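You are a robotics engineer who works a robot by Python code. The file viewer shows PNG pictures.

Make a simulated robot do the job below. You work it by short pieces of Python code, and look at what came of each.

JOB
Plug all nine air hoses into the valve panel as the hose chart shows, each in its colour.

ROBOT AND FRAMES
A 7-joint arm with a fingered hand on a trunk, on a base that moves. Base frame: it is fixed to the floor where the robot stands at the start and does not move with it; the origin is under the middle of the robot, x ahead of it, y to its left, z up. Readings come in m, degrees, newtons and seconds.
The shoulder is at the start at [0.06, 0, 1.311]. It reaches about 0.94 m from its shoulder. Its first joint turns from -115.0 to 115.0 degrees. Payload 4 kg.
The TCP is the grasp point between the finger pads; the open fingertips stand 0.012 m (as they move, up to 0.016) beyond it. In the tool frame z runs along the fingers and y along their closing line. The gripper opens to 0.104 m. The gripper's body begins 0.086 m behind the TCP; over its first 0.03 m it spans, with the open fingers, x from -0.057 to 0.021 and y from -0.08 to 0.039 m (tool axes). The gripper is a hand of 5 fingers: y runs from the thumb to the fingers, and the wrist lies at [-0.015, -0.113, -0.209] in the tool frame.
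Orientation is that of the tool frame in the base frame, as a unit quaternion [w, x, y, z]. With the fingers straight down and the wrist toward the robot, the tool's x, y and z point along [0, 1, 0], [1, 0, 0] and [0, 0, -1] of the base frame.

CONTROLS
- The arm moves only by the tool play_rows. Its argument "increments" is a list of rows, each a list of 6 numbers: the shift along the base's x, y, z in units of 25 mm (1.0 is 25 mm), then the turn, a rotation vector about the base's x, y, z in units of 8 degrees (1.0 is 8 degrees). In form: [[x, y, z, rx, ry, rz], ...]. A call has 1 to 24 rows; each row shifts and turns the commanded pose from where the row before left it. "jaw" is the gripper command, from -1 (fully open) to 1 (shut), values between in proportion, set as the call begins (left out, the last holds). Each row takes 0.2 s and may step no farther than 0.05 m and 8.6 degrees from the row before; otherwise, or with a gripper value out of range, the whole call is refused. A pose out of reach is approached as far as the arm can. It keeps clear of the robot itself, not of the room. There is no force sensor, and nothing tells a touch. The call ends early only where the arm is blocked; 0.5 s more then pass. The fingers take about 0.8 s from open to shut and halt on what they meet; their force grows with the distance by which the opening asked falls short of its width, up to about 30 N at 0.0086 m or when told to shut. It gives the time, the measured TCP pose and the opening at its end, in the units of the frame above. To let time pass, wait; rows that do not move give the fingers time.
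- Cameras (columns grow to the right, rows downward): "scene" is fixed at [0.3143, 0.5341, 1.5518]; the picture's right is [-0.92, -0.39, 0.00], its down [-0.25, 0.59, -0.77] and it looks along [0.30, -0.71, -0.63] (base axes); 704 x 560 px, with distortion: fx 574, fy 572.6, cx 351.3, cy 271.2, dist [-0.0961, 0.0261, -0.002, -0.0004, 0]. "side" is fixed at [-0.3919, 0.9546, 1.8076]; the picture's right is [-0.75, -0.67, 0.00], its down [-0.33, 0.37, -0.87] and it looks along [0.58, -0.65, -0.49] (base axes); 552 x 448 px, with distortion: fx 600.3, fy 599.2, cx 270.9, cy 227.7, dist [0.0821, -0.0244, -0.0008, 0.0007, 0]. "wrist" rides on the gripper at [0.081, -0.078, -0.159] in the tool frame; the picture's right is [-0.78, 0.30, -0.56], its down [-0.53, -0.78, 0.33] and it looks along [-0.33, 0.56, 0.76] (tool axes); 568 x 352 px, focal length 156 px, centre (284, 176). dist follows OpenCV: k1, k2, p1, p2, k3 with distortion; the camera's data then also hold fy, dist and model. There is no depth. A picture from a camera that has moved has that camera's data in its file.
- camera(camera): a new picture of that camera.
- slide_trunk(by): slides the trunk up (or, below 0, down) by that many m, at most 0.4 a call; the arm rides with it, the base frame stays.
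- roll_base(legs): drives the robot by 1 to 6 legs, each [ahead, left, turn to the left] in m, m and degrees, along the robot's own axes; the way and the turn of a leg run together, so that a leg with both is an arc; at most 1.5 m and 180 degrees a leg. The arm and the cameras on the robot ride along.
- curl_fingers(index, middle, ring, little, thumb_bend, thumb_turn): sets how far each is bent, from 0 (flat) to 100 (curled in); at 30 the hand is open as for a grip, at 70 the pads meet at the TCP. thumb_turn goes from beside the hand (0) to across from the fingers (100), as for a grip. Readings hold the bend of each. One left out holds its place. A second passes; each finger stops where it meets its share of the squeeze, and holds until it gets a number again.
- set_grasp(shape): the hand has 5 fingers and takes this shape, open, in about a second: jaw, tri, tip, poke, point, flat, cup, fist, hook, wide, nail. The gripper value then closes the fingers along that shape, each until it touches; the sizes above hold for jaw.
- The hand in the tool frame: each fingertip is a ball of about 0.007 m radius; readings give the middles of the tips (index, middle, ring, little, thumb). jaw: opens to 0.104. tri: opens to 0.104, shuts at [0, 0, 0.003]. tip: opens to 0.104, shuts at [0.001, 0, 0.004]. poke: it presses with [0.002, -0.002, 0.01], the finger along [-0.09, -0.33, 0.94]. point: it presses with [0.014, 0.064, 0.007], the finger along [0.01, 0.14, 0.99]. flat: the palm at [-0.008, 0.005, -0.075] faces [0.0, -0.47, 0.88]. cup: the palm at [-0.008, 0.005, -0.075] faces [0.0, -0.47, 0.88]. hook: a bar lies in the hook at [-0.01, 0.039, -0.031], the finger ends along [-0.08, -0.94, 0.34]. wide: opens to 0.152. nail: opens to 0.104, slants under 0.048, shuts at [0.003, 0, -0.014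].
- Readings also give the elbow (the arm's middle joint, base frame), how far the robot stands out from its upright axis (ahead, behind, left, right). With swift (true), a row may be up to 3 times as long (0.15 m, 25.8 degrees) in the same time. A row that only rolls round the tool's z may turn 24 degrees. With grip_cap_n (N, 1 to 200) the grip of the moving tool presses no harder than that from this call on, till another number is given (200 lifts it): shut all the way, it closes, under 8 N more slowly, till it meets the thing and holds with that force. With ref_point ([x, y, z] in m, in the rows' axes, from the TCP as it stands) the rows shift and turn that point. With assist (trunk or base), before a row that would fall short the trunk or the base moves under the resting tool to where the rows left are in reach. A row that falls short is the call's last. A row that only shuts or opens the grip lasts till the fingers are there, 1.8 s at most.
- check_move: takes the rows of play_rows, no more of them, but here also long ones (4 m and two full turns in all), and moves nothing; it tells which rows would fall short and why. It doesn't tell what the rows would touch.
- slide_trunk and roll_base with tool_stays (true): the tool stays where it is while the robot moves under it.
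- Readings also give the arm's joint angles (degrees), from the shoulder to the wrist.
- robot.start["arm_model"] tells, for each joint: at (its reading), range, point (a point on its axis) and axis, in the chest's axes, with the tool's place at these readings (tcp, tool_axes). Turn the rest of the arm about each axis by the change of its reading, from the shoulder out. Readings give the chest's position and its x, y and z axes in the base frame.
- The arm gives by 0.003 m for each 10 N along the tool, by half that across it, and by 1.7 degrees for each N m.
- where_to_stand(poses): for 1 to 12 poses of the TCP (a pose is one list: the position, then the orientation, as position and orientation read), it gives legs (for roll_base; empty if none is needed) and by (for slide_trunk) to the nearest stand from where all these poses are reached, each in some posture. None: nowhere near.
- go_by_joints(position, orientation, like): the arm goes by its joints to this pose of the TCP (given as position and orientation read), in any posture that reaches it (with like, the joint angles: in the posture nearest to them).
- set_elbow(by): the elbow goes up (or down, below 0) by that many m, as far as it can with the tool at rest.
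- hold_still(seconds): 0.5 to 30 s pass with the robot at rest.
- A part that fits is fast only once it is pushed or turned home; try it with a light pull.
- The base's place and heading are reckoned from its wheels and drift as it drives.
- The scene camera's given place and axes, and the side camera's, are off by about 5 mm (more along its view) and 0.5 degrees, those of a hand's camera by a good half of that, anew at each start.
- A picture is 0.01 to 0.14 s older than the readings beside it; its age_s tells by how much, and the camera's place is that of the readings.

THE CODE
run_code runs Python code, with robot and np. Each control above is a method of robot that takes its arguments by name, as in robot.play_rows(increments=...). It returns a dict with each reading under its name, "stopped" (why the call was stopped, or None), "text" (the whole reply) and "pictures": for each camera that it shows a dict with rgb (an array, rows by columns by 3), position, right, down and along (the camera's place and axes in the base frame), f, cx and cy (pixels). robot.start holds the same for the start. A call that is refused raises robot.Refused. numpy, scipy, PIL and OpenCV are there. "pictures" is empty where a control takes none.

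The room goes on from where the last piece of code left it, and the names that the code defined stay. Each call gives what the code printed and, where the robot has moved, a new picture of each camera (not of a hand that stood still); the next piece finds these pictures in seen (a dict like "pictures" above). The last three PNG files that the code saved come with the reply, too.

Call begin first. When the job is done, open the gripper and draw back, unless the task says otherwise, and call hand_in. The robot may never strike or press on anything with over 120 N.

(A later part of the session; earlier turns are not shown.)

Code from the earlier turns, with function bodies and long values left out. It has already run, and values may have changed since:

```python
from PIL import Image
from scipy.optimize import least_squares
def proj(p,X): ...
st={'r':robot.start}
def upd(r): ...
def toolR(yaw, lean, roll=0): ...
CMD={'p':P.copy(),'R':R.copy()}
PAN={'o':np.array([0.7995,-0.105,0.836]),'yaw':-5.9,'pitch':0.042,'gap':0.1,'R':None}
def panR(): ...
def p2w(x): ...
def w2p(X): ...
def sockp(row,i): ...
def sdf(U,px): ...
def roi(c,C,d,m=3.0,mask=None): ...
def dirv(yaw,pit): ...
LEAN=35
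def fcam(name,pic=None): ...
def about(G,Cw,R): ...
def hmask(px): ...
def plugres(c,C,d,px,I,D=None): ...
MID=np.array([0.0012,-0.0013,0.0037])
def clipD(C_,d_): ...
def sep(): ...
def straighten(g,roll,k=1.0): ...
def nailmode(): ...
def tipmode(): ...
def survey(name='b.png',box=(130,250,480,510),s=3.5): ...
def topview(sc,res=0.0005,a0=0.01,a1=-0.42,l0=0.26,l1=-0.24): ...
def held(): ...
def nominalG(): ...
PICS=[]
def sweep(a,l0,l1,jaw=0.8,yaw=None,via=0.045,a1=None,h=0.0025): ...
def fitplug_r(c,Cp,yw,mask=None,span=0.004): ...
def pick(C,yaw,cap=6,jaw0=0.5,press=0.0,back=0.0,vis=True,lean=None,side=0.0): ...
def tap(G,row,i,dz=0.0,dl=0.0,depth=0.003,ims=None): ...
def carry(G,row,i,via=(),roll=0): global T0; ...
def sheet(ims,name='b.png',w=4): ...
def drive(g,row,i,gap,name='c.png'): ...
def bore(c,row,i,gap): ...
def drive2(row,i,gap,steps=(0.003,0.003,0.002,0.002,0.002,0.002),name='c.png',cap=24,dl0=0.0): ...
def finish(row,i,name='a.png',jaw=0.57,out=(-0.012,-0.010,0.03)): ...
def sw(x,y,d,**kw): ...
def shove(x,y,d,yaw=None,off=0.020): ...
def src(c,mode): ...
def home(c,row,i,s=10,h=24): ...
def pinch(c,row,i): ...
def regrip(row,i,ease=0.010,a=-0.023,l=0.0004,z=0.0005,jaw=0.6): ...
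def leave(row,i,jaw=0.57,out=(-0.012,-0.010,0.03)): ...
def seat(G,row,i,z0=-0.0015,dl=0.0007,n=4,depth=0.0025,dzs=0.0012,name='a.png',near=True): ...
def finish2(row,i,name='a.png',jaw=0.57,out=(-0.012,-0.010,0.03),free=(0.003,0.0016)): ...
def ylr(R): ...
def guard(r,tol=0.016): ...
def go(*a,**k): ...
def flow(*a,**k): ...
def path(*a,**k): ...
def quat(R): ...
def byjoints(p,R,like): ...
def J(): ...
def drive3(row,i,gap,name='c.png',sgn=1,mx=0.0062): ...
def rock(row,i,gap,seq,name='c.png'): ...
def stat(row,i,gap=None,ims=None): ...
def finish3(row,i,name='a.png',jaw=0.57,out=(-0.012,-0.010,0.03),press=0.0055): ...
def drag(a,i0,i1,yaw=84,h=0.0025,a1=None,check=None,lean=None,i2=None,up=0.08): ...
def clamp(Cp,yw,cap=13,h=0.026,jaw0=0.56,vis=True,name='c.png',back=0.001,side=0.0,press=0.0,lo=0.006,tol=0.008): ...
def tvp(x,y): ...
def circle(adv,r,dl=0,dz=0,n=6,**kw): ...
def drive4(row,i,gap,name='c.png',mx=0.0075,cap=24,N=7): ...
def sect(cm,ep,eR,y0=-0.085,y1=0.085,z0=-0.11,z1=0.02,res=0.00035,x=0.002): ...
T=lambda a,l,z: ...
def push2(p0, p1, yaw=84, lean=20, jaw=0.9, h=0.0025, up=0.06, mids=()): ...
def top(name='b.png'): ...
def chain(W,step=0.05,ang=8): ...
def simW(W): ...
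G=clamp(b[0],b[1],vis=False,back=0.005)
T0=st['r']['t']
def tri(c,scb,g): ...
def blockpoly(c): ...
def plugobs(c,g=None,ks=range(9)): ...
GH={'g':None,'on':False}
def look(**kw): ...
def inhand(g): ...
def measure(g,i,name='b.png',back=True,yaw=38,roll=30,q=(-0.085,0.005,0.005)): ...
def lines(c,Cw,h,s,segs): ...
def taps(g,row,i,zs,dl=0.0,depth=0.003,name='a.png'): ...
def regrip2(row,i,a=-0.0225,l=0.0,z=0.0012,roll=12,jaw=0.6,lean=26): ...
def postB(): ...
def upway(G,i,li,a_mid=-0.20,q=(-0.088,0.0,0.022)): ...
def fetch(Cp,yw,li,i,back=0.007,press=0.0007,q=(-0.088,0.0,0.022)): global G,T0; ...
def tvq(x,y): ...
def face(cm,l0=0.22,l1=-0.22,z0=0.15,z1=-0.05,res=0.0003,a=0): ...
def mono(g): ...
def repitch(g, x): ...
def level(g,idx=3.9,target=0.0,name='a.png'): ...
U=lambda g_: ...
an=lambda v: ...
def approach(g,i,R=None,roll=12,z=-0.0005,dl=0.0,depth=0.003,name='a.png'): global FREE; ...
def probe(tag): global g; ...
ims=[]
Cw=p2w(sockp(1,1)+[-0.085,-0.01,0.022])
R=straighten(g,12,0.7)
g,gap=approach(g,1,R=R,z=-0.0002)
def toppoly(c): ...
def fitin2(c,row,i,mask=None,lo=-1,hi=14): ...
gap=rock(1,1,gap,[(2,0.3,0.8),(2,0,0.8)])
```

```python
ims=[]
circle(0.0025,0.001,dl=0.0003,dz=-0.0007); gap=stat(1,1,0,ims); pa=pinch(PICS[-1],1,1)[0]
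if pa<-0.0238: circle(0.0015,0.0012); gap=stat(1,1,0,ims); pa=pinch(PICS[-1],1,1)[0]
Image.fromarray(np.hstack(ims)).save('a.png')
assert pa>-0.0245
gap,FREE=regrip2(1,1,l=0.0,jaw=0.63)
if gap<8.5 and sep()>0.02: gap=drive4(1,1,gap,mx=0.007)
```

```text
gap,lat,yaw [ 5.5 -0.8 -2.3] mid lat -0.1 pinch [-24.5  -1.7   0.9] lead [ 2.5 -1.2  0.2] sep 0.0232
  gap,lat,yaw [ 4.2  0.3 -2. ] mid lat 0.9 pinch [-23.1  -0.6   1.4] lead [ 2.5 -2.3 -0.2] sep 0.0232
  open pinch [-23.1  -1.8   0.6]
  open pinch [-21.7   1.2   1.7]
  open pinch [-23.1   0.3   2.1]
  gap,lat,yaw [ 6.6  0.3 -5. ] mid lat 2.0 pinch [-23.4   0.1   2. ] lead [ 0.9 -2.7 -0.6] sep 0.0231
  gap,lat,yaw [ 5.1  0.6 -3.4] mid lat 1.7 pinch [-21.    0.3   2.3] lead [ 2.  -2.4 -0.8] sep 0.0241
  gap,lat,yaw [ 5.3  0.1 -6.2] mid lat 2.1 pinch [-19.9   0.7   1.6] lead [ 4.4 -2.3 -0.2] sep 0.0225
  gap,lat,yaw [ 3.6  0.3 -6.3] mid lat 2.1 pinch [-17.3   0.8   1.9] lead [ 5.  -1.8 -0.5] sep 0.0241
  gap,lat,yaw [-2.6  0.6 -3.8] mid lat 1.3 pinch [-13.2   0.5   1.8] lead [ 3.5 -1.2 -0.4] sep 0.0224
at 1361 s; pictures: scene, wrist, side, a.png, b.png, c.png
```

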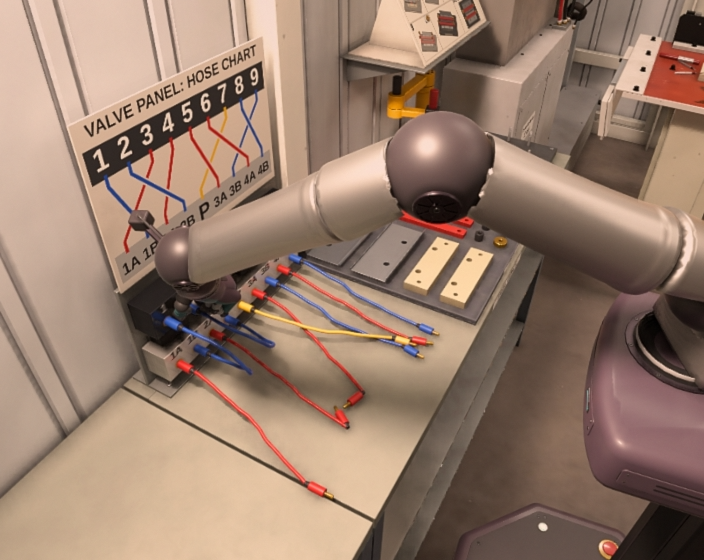

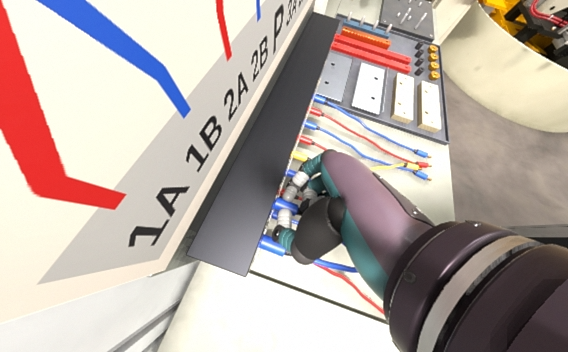

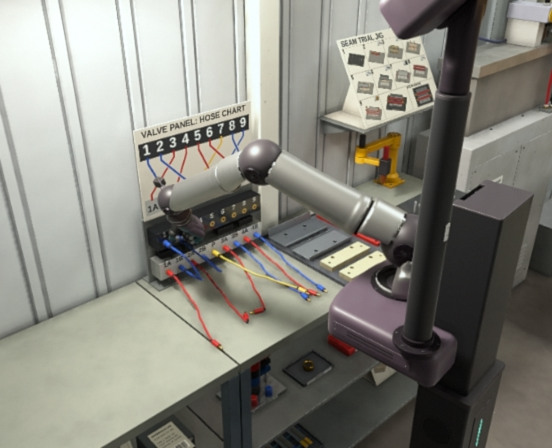

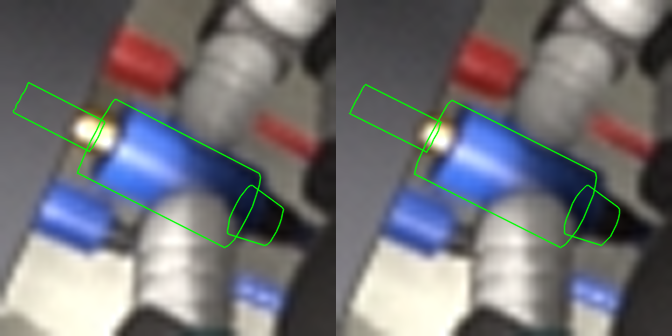

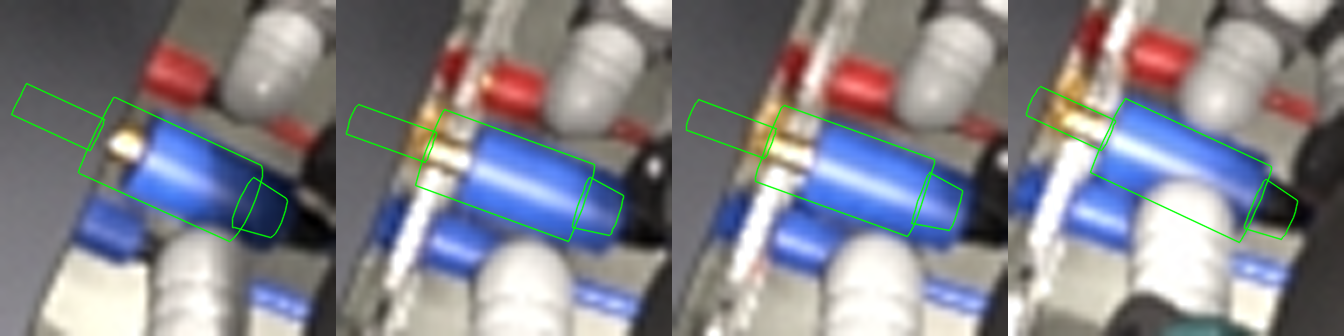

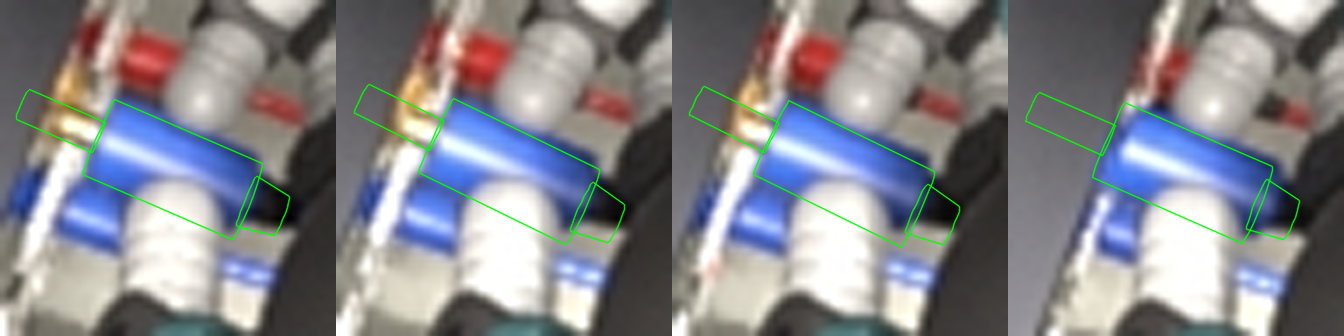

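```python
finish3(1,1,out=(-0.012,-0.005,0.03),jaw=0.62); GH.update(on=False,g=None)
go(CMD['p']+panR()@[-0.05,0,0.04])
sc=survey(); print(J())
```

```text
press  gap,lat,yaw [-2.   0.9 -2.6] mid lat 1.4 pinch [-12.9   0.9   2. ] lead [ 6.  -1.5 -0.6] sep 0.0224
 pull   gap,lat,yaw [ 0.6  0.4 -2.8] mid lat 1.1 pinch [-17.1   0.3   1.8] lead [-2.1 -2.  -0.3] sep 0.0228
   free: gap [ 1.4  0.6 -2.4] 8
[ 24.  42.  -3.  96. -16.  15. 101.]
at 1372 s; pictures: scene, wrist, side, a.png, b.png
```

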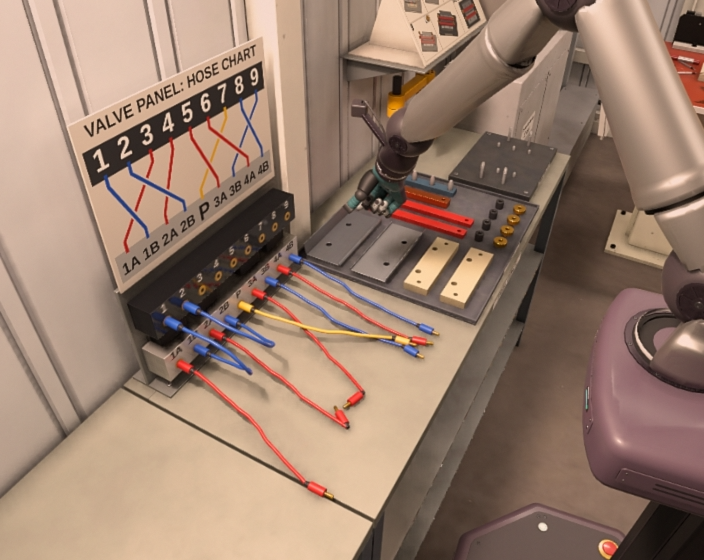

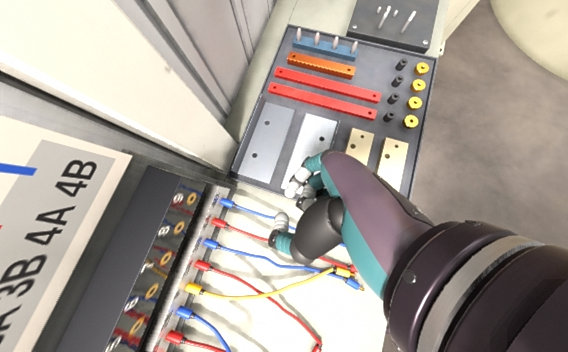

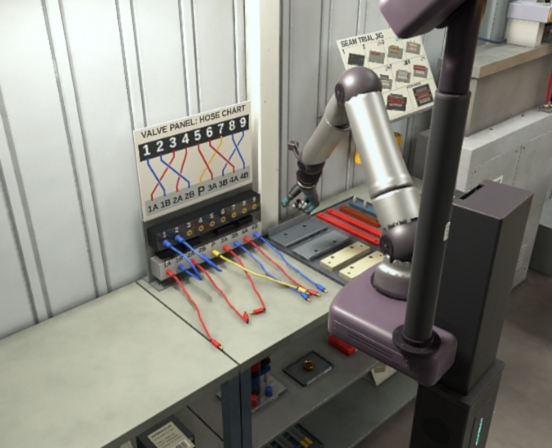

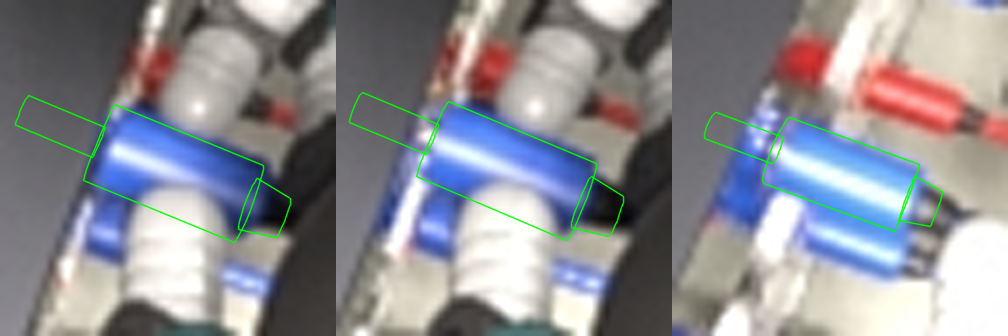

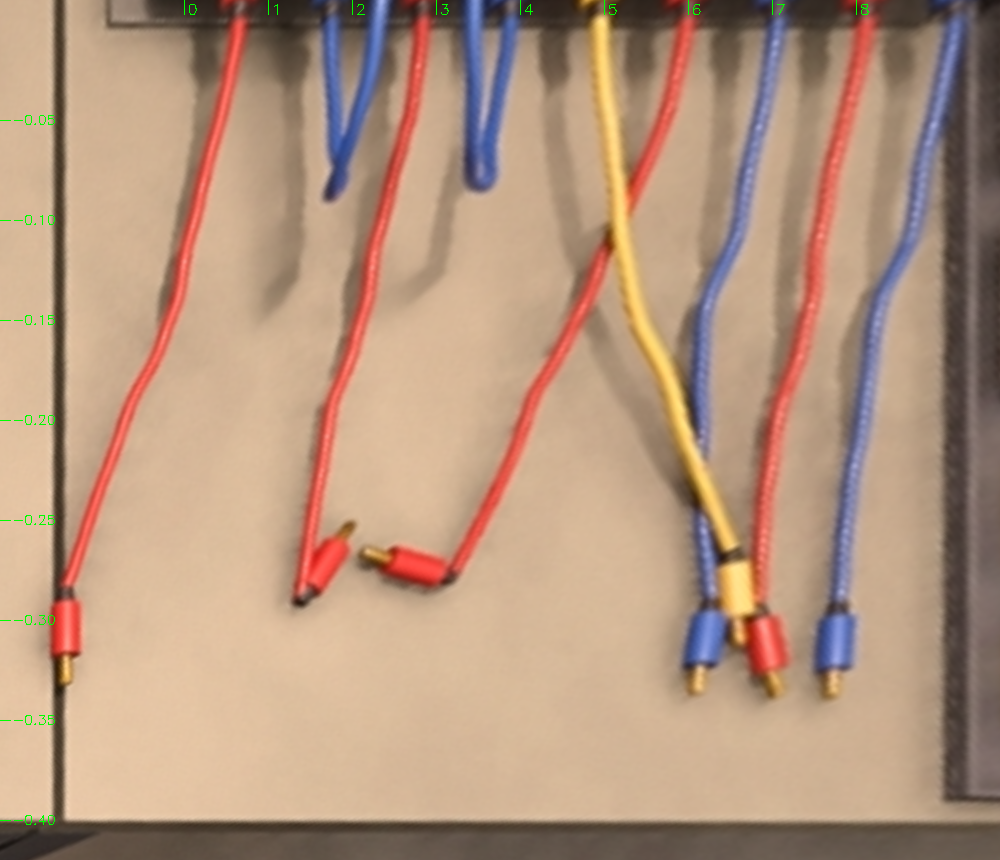

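```python
def fetch(Cp,yw,li,i,back=0.007,press=0.0007,q=(-0.088,0.0,0.022),a_mid=-0.20,side=0.0):
    global T0,G
    Rp=toolR(yw,26); pp=Cp+[0,0,0.06]-Rp@MID
    if ylr(CMD['R'])[0]<60: go(p2w([-0.22,-0.12,0.14]),toolR(84,32)); print(J())
    assert J()[4]<30
    if abs(yw-ylr(CMD['R'])[0])>60: go(p2w([-0.29,0.5*(w2p(pp)[1]+w2p(CMD['p'])[1]),0.09]),toolR(0.5*(yw+ylr(CMD['R'])[0]),30))
    go(pp,Rp,jaw=0.56); print(J())
    G=clamp(Cp,yw,vis=False,back=back,press=press,side=side); T0=st['r']['t']
    flow(upway(G,i,li,q=q,a_mid=a_mid)); held(); print(J())
    g=measure(G,i,back=False); upd(robot.hold_still(seconds=2.5))
    return measure(g,i,back=False)
g=fetch(tvq(66,627),173,0,2)
```

```text
[ 90.  78.  76. 105. -56.  30.  12.]
[ 35. 102.  77.  83. -56.  61. -40.]
 refit [-2.3  0.7  0. ] 3.0 1.81
 low refit [-0.3 -0.3  0. ] -0.0 2.25
 pick err [-0.3 -0.2  0.3]
 at bench: mid-plug mm [ 7.  -1.3  0.5] cmd-est [-0.2 -0.8 -0. ]
 closed [ 0.0034  0.0096 -0.0139] [ 0.0026 -0.0129 -0.0167] plug-MID (f,l,u) [ 7.1 -0.6 -0.3]
 gripped sep 0.0225 fit [-0.9  0.6  0.   1.3  0. ]
[ 27.  55.  37.  86. -44.  30.  93.]
 2view [ 0.3 -0.3 -0.7  0.2  0.7] in hand [-3.8  0.6] [ 6.2  1.3 -1. ] t 7.1 sep 0.0215
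 2view [ 0.2 -0.1 -0.1 -0.1  0.2] in hand [-3.6  0.7] [ 6.1  1.2 -1.2] t 9.6 sep 0.0215
at 1396 s; pictures: scene, wrist, side, c.png, b.png
```

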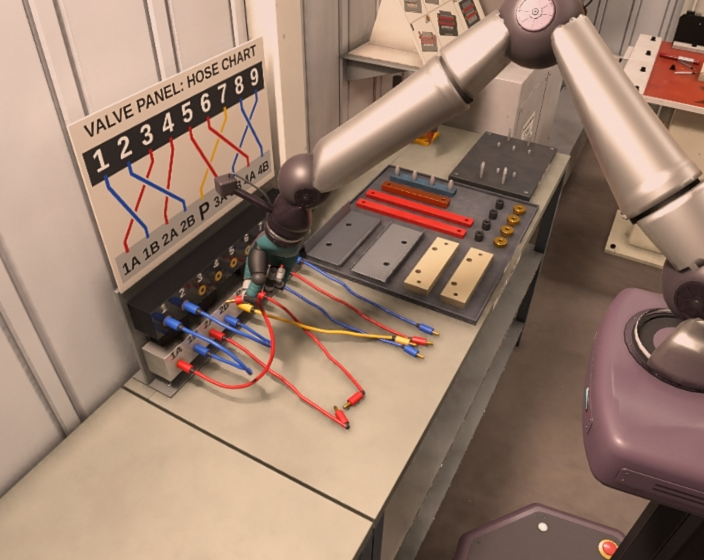

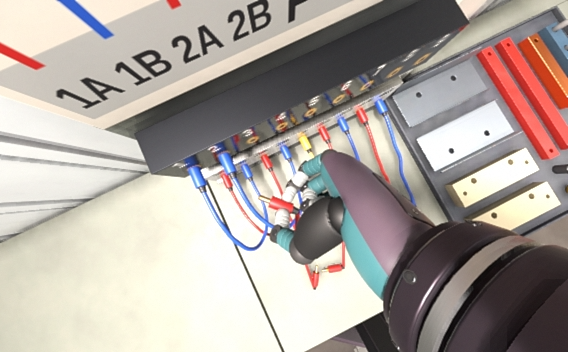

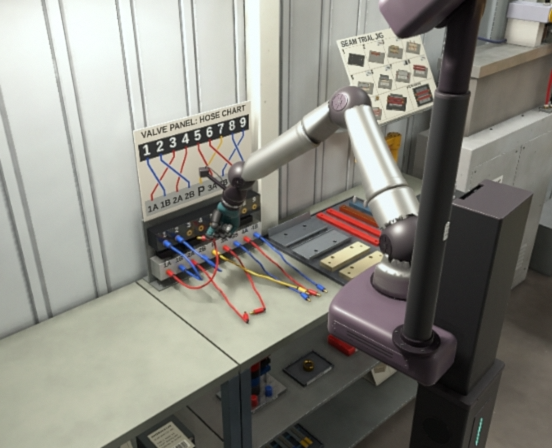

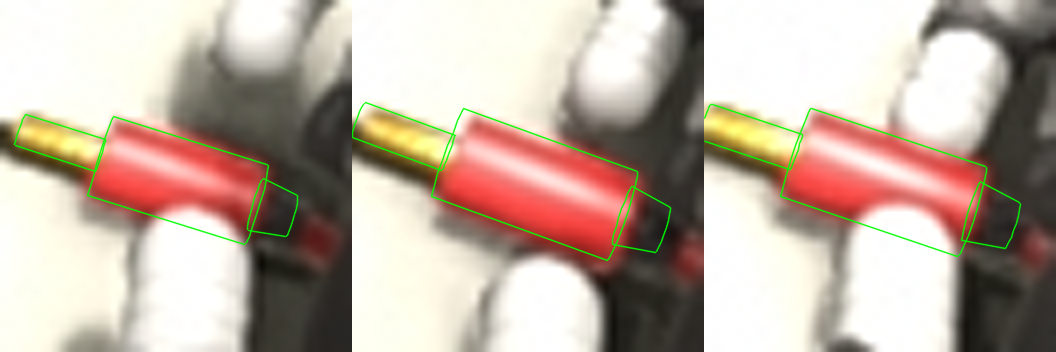

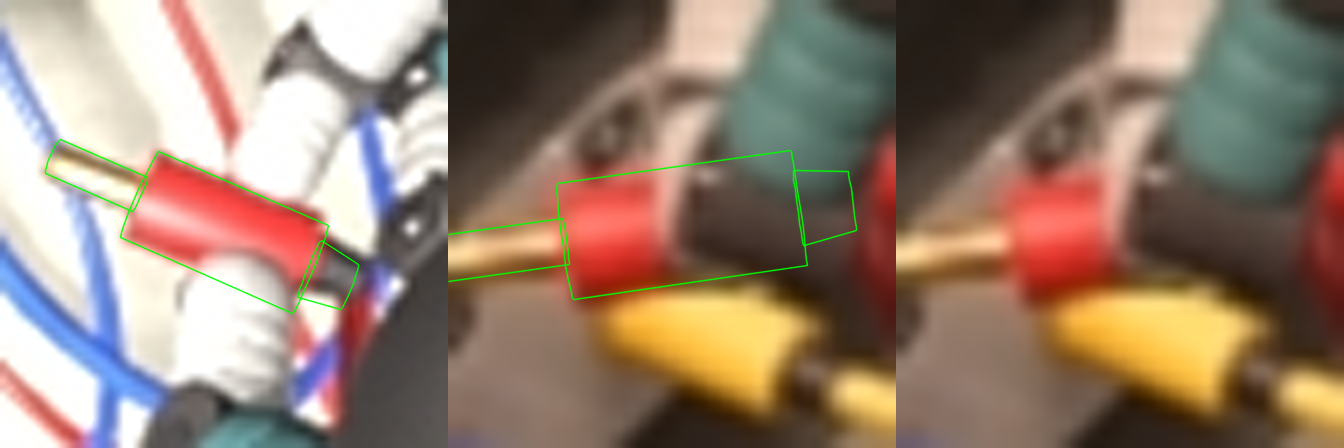

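```python
R=straighten(g,12,0.6); print(ylr(R))
g,gap=approach(g,2,R=R,z=-0.0004); print('cam',np.round(w2p(PICS[-1]['position'])*1000))
```

```text
[-4. 26. 12.]
 mono [0.3 0.3 0.  2.  0. ] [-1.6  0.7] [ 6.4  1.6 -1.2]
before tip(a,l,z)mm [-5.7  1.2  0.8] yaw,pitch [0.5 0.6] cmd-est [-1.  -2.6 -0.5] gw 0.007 n 8
near   tip(a,l,z)mm [-3.9  0.4 -0.1] yaw,pitch [0.1 0.5] cmd-est [-0.1 -3.1 -0.7] gw 0.007 n 8
 tap [ 3.3 -0.6 -0. ] GAP [10.4 -0.1  0.9] lead [-0.3  0.8 -0.2] sep 0.0215 t 14.2
cam [-23. 118. 275.]
at 1400 s; pictures: scene, wrist, side, a.png
```

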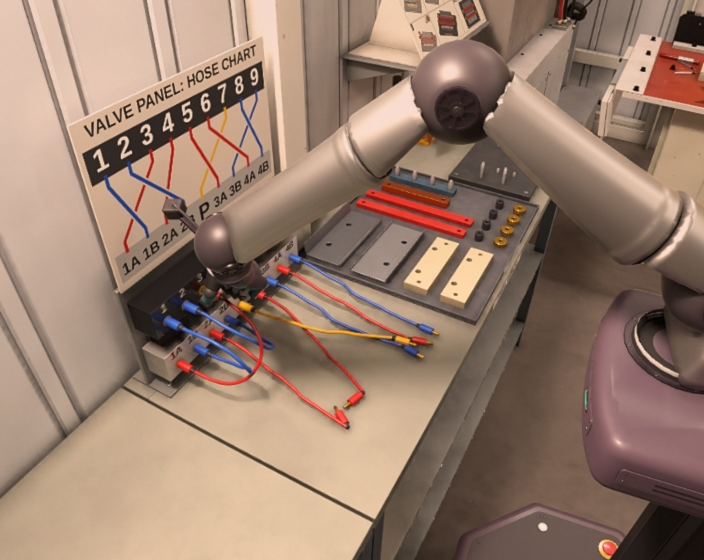

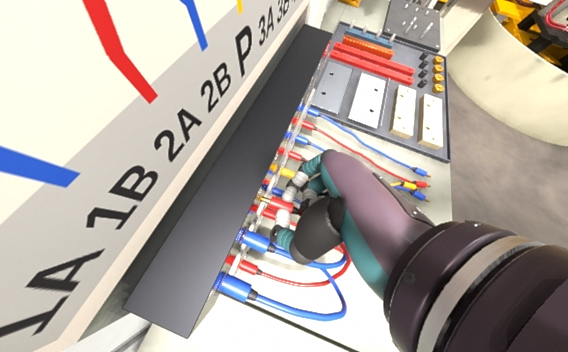

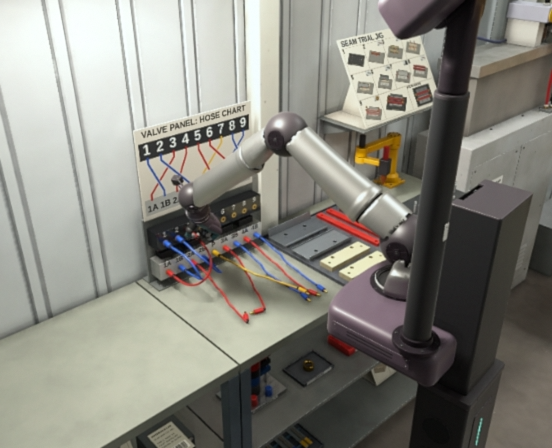

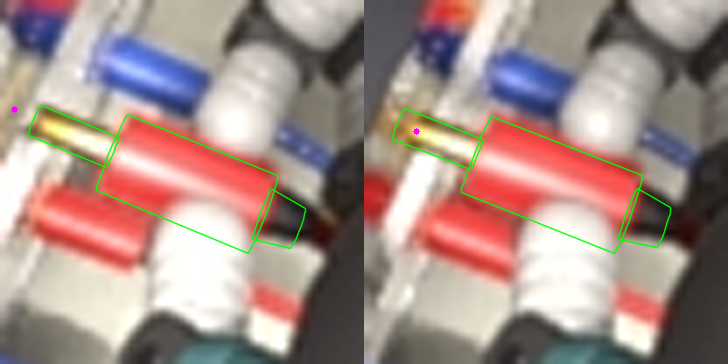

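```python
gap=drive4(1,2,gap,mx=0.007)
```

```text
gap,lat,yaw [ 9.6 -0.6  0.5] mid lat -0.9 pinch [-27.9  -2.8   0.9] lead [ 1.4 -2.2 -0.9] sep 0.0232
  gap,lat,yaw [ 6.9  0.3 -0.9] mid lat 0.6 pinch [-24.8  -1.    0.3] lead [ 1.8 -3.4 -0.4] sep 0.0233
  gap,lat,yaw [ 6.1  0.3 -1.4] mid lat 0.7 pinch [-23.7  -0.6   1. ] lead [ 4.2 -3.3 -1. ] sep 0.0231
  gap,lat,yaw [ 6.1 -0.1 -2.6] mid lat 0.7 pinch [-22.9  -0.8   0.1] lead [ 6.1 -2.6 -0.1] sep 0.0213
  gap,lat,yaw [ 5.4 -0.3 -2.6] mid lat 0.5 pinch [-22.3  -1.2   0.2] lead [ 6.3 -2.2 -0.2] sep 0.0219
  gap,lat,yaw [ 4.1  0.4 -1.5] mid lat 0.8 pinch [-20.8  -0.8   0.3] lead [ 5.4 -2.4 -0.3] sep 0.0219
  gap,lat,yaw [-0.2  0.1 -2.9] mid lat 0.8 pinch [-17.3  -0.9   0.5] lead [ 3.3 -2.1 -0.6] sep 0.0217
at 1411 s; pictures: scene, wrist, side, c.png
```

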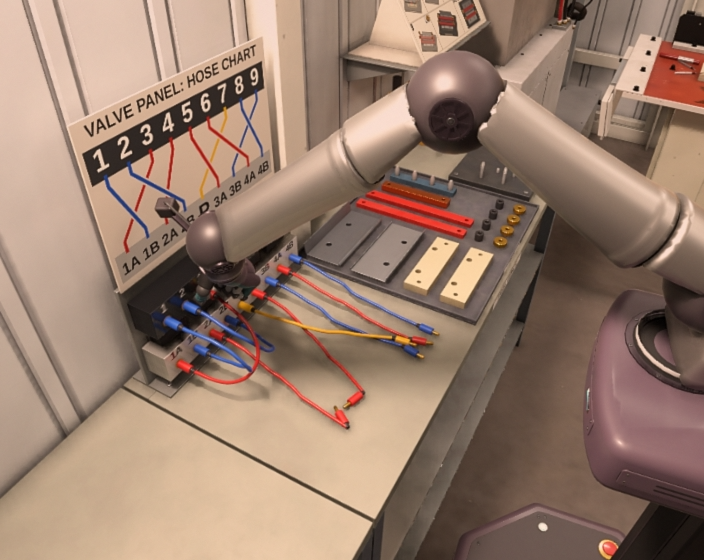

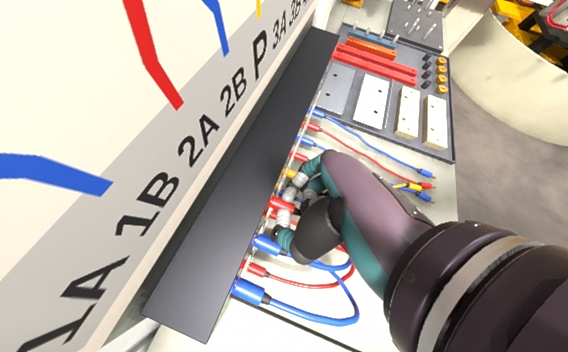

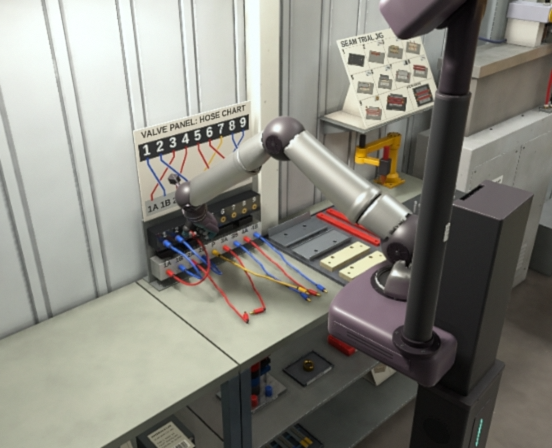

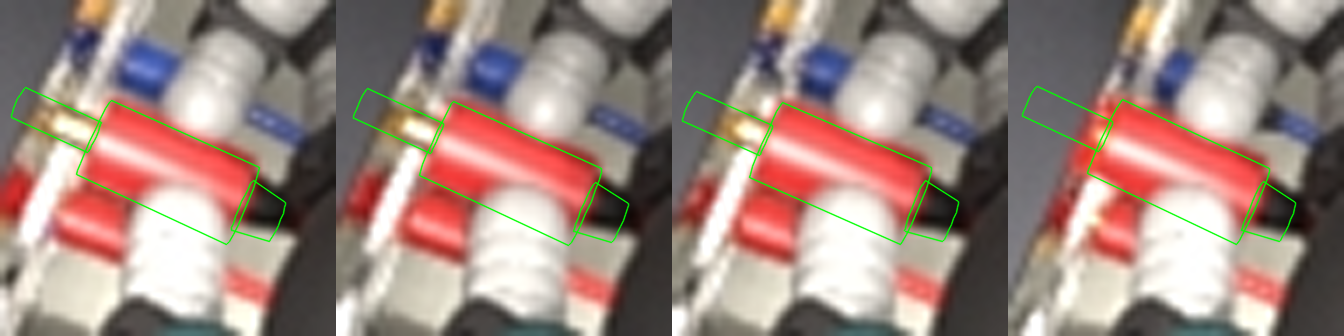

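```python
finish3(1,2,out=(-0.012,-0.005,0.03),jaw=0.62); GH.update(on=False,g=None)
go(CMD['p']+panR()@[-0.05,0,0.04])
go(p2w([-0.13,-0.2,0.13]),toolR(-6,30,25)); print(J())
tipmode()
go(p2w([-0.24,-0.12,0.14]),toolR(84,32)); print(J())
push2((-0.243,3.1),(-0.243,4.6),jaw=0.98,lean=25); print(J())
go(p2w([-0.28,-0.15,0.14]),toolR(84,30),pad=1); print(J())
sc=fcam('scene'); Image.fromarray(topview(sc)).save('b.png')
```

```text
press  gap,lat,yaw [-0.   0.2 -2.8] mid lat 0.8 pinch [-17.5  -0.7   0.9] lead [ 5.8 -2.4 -1. ] sep 0.0216
 pull   gap,lat,yaw [ 0.5 -0.1 -2.6] mid lat 0.6 pinch [-22.7  -2.5   1. ] lead [-1.9 -1.1 -1.1] sep 0.0226
   free: gap [ 0.   0.8 -1.1] 8
[ 35.  42.  12.  96. -43.  19. 122.]
[ 94.  83.  80. 108. -64.  35.  16.]
[  77.   84.   60.  114. -126.   20.   75.]
[  70.   40.   27.  111. -123.  -34.   97.]
at 1443 s; pictures: scene, wrist, side, a.png, b.png
```

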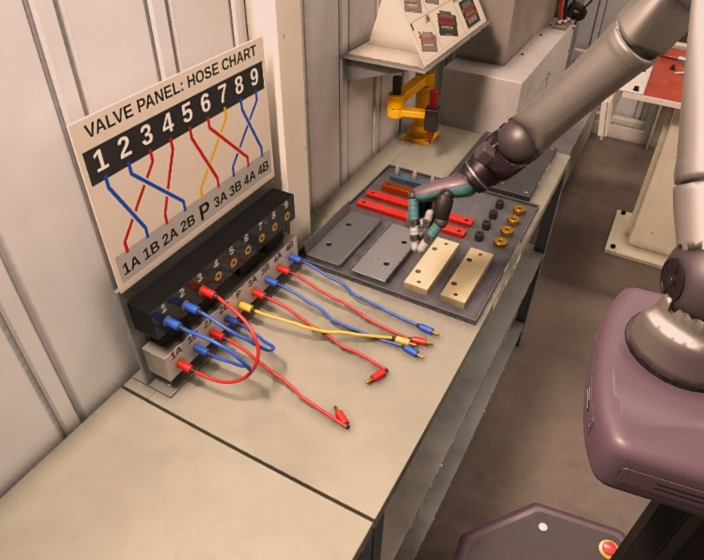

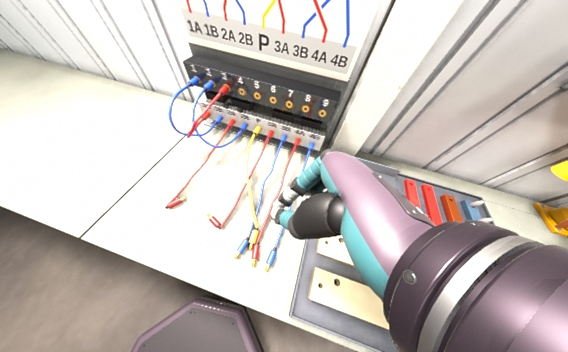

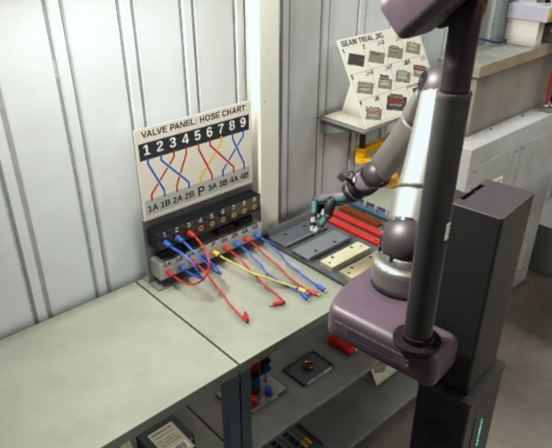

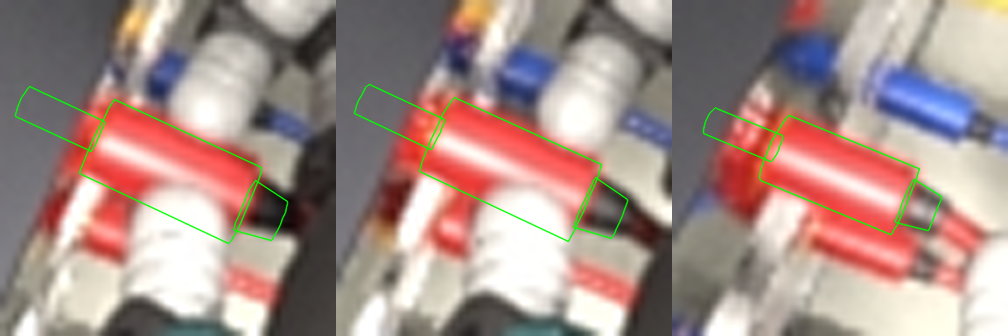

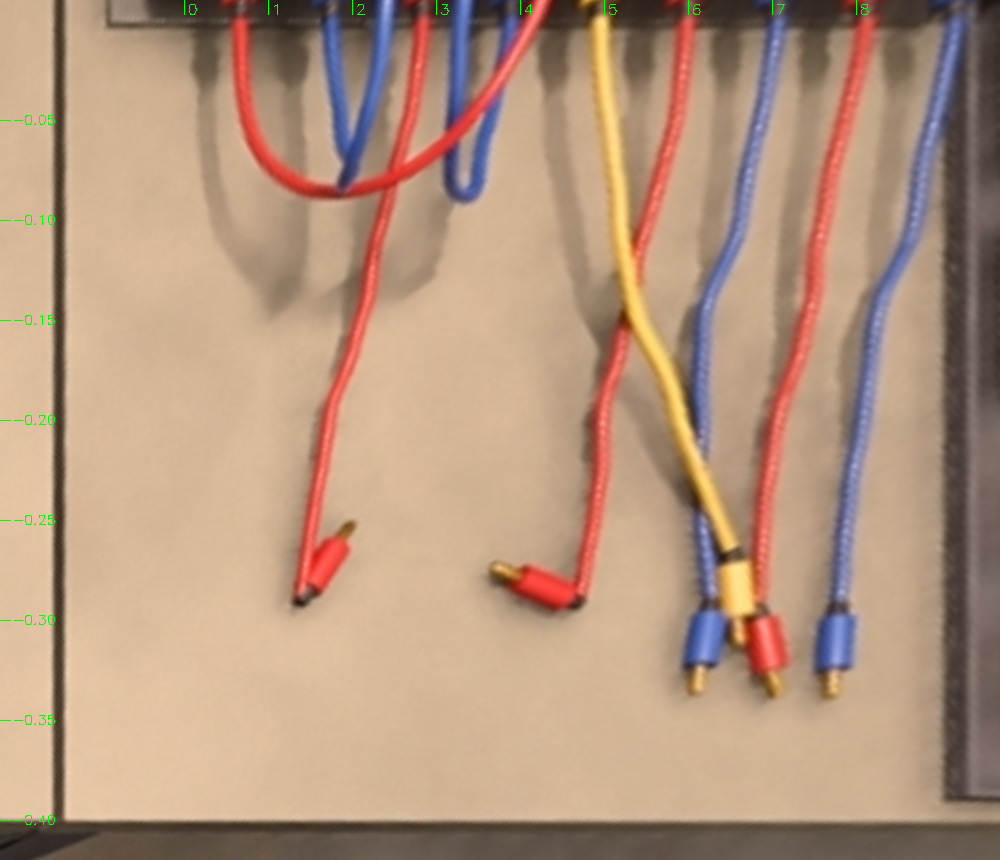

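```python
postB()
Jn=np.array([-0.290,0.110]); dv=np.array([0.83,-0.557])
toidx=lambda q:(q[0],4-q[1]/0.042)
pol=lambda r,an:toidx(Jn+r*np.array([np.cos(np.radians(an)),np.sin(np.radians(an))])+0.007*dv)
push2(pol(0.043,-21),pol(0.033,-150),yaw=51,lean=22,jaw=0.98,mids=[pol(0.040,-35),pol(0.037,-55),pol(0.034,-80),pol(0.033,-105),pol(0.033,-130)]); print(J())
go(p2w([-0.28,-0.15,0.14]),toolR(84,30),pad=1); print(J())
sc=fcam('scene'); Image.fromarray(topview(sc)).save('b.png')
```

```text
joints [96.2, 56.8, 80.5, 113.8, -25.2, 27.7, 1.5]
[ 11.  55.  22. 133.  27. -55.  15.]
[101.  78.  78. 112. -57.  32.   8.]
at 1466 s; pictures: scene, wrist, side, b.png
```

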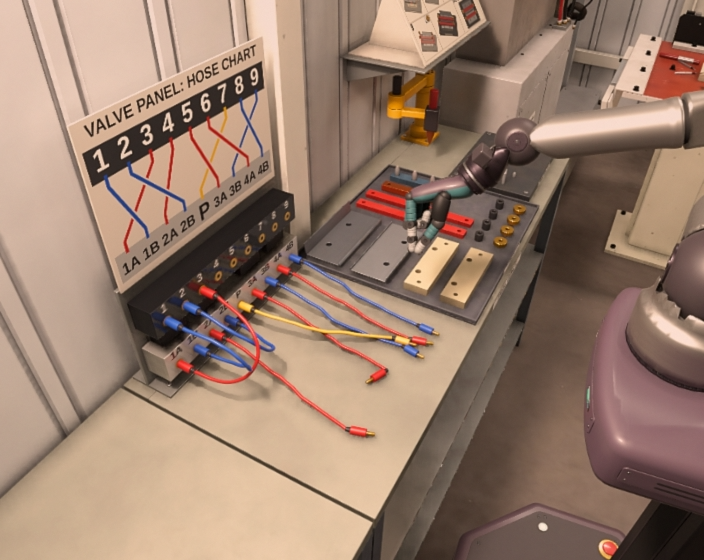

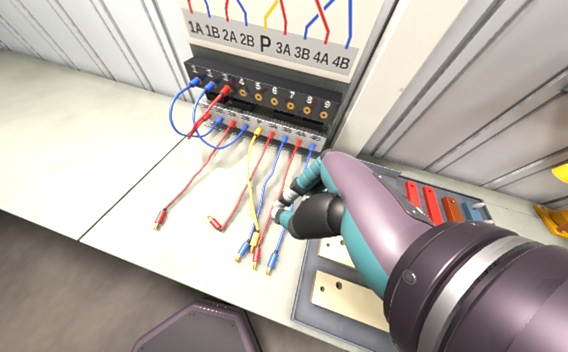

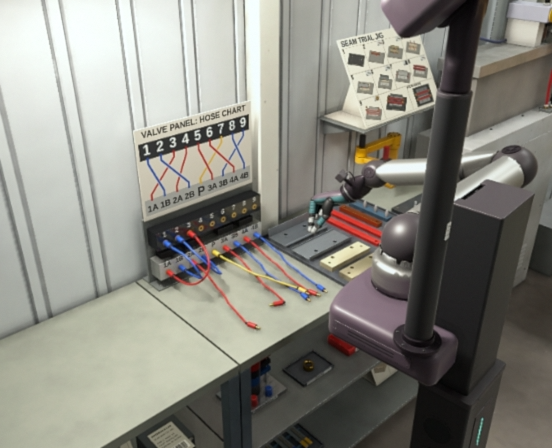

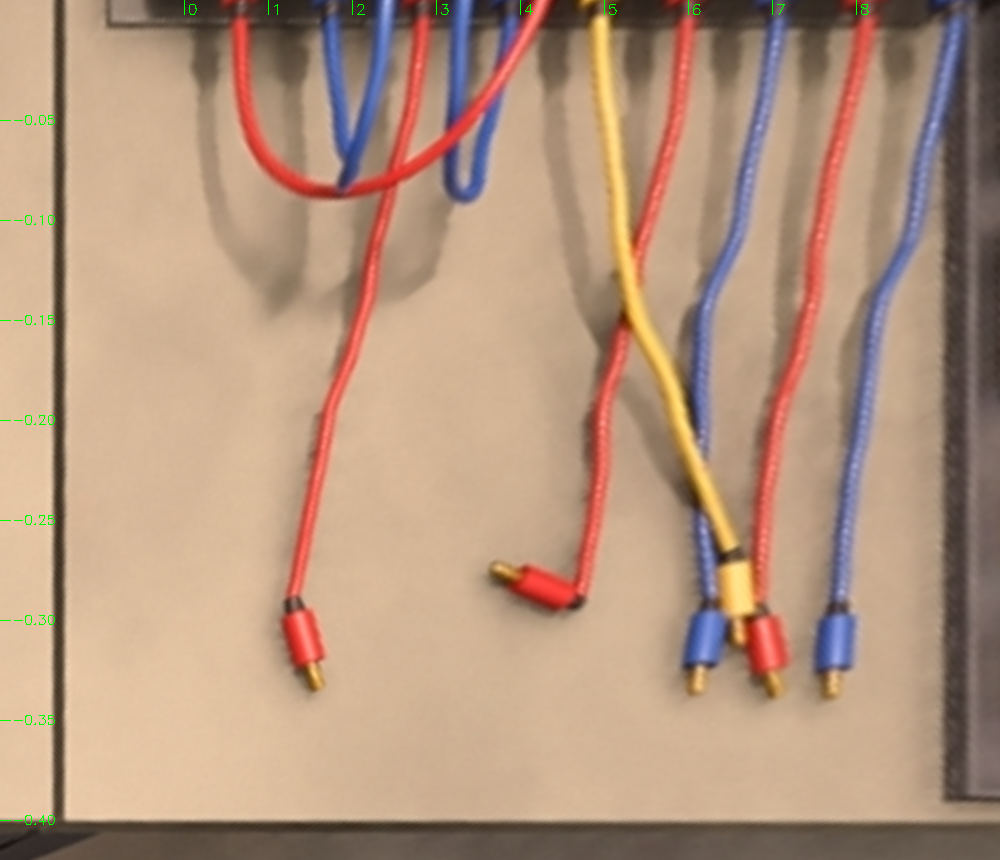

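```python
nailmode()
g=fetch(tvq(303,637),189,2,3)
```

```text
[ 44. 102.  77.  81. -56.  79. -60.]
 refit [-1.7  1.1  0. ] 2.2 1.37
 low refit [ 0.  -0.3  0. ] 0.1 1.72
 pick err [-0.1 -0.5 -0.2]
 at bench: mid-plug mm [ 8.7 -0.6  2.4] cmd-est [-1.9  0.8 -1. ]
 closed [ 0.005   0.0092 -0.0131] [ 0.0033 -0.0138 -0.0156] plug-MID (f,l,u) [ 7.9 -0.2 -1.9]
 gripped sep 0.023 fit [0.8 0.4 0.  5.  0. ]
[ 34.  55.  39.  86. -43.  31.  87.]
 2view [0.3 0.  0.1 0.6 1.5] in hand [-2.6  1.3] [ 8.3  1.  -1.8] t 7.2 sep 0.0221
 2view [ 0.2  0.   0.1 -0.1  0.1] in hand [-2.7  1.3] [ 8.4  1.1 -1.7] t 9.7 sep 0.0221
at 1489 s; pictures: scene, wrist, side, c.png, b.png
```

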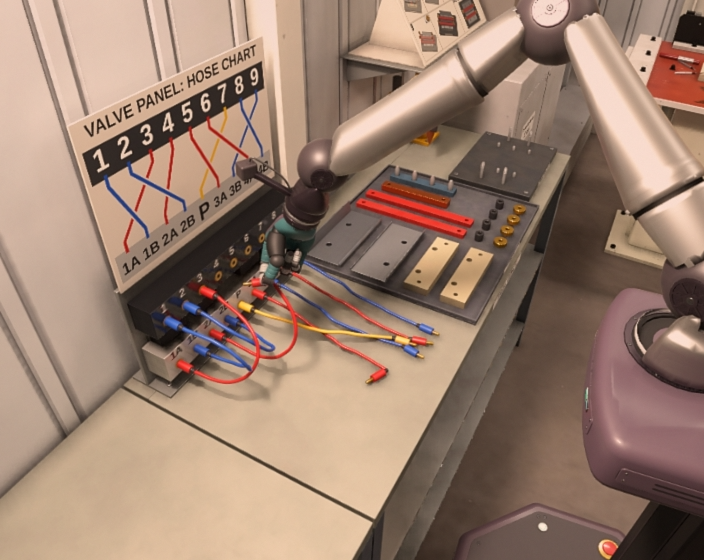

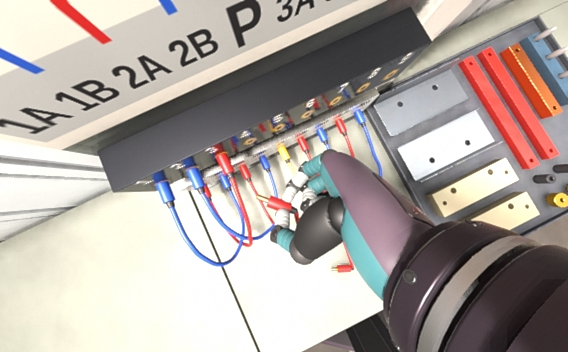

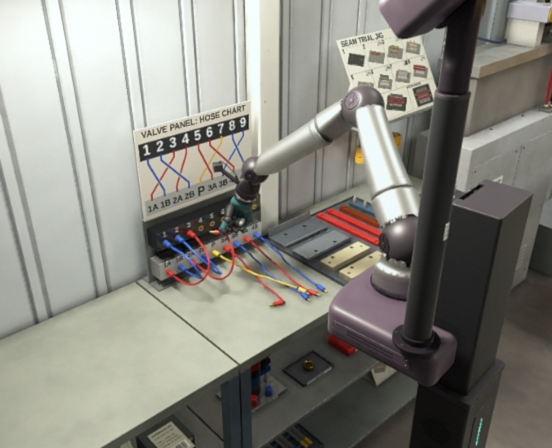

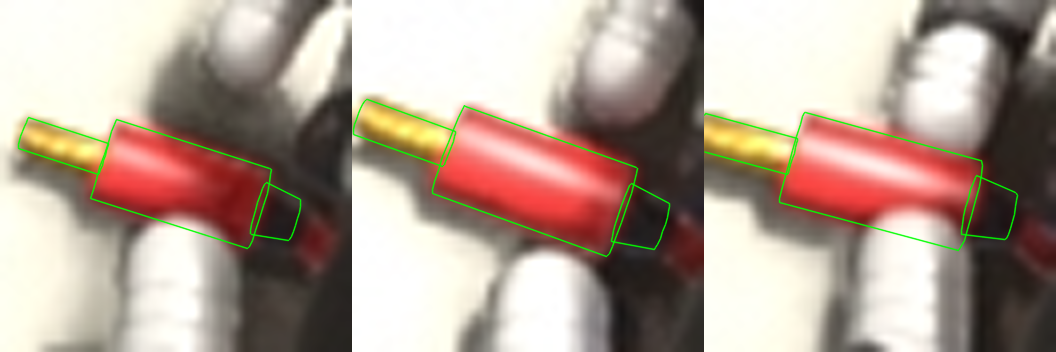

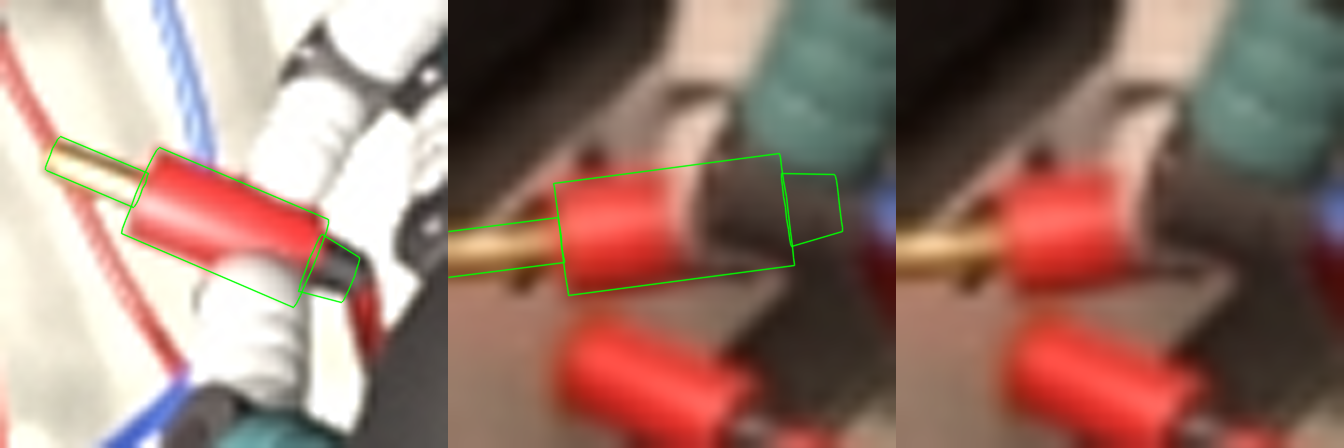

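```python
R=straighten(g,12,0.5); print(ylr(R))
g,gap=approach(g,3,R=R,z=-0.0004)
if gap<11.3: gap=drive4(1,3,gap,mx=0.007)
```

```text
[-5. 26. 12.]
 mono [-0.1  0.   0.   0.8  0. ] [-1.9  1.3] [ 8.2  1.1 -1.7]
before tip(a,l,z)mm [-7.5  1.7 -1. ] yaw,pitch [-0.7  0.6] cmd-est [-0.1 -1.6  0.7] gw 0.0065 n 9
near   tip(a,l,z)mm [-1.7 -0.2  0.1] yaw,pitch [-0.5  0.7] cmd-est [-1.3 -1.1  0.2] gw 0.0065 n 8
 tap [ 2.3 -0.3  0. ] GAP [11.1 -0.2 -0.7] lead [ 0.7  0.2 -0.2] sep 0.0221 t 15.5
  gap,lat,yaw [ 8.7 -0.5  0.1] mid lat -0.5 pinch [-29.5  -2.3   1.1] lead [ 0.6 -0.3  0.5] sep 0.0221
  gap,lat,yaw [ 6.  -0.3 -0.7] mid lat -0.1 pinch [-26.6  -2.    1.5] lead [ 1.2 -0.1 -0. ] sep 0.0222
  gap,lat,yaw [ 4.3 -0.3 -0.5] mid lat -0.2 pinch [-23.9  -1.7   2.2] lead [ 2.   0.2 -0.7] sep 0.0216
  gap,lat,yaw [ 0.9  0.  -2.5] mid lat 0.6 pinch [-19.9  -1.2   1.1] lead [1.5 0.2 0.4] sep 0.0213
  gap,lat,yaw [-0.1 -0.2 -2.7] mid lat 0.4 pinch [-18.9  -1.2   1.8] lead [ 4.   0.7 -0.3] sep 0.0213
at 1502 s; pictures: scene, wrist, side, a.png, c.png
```

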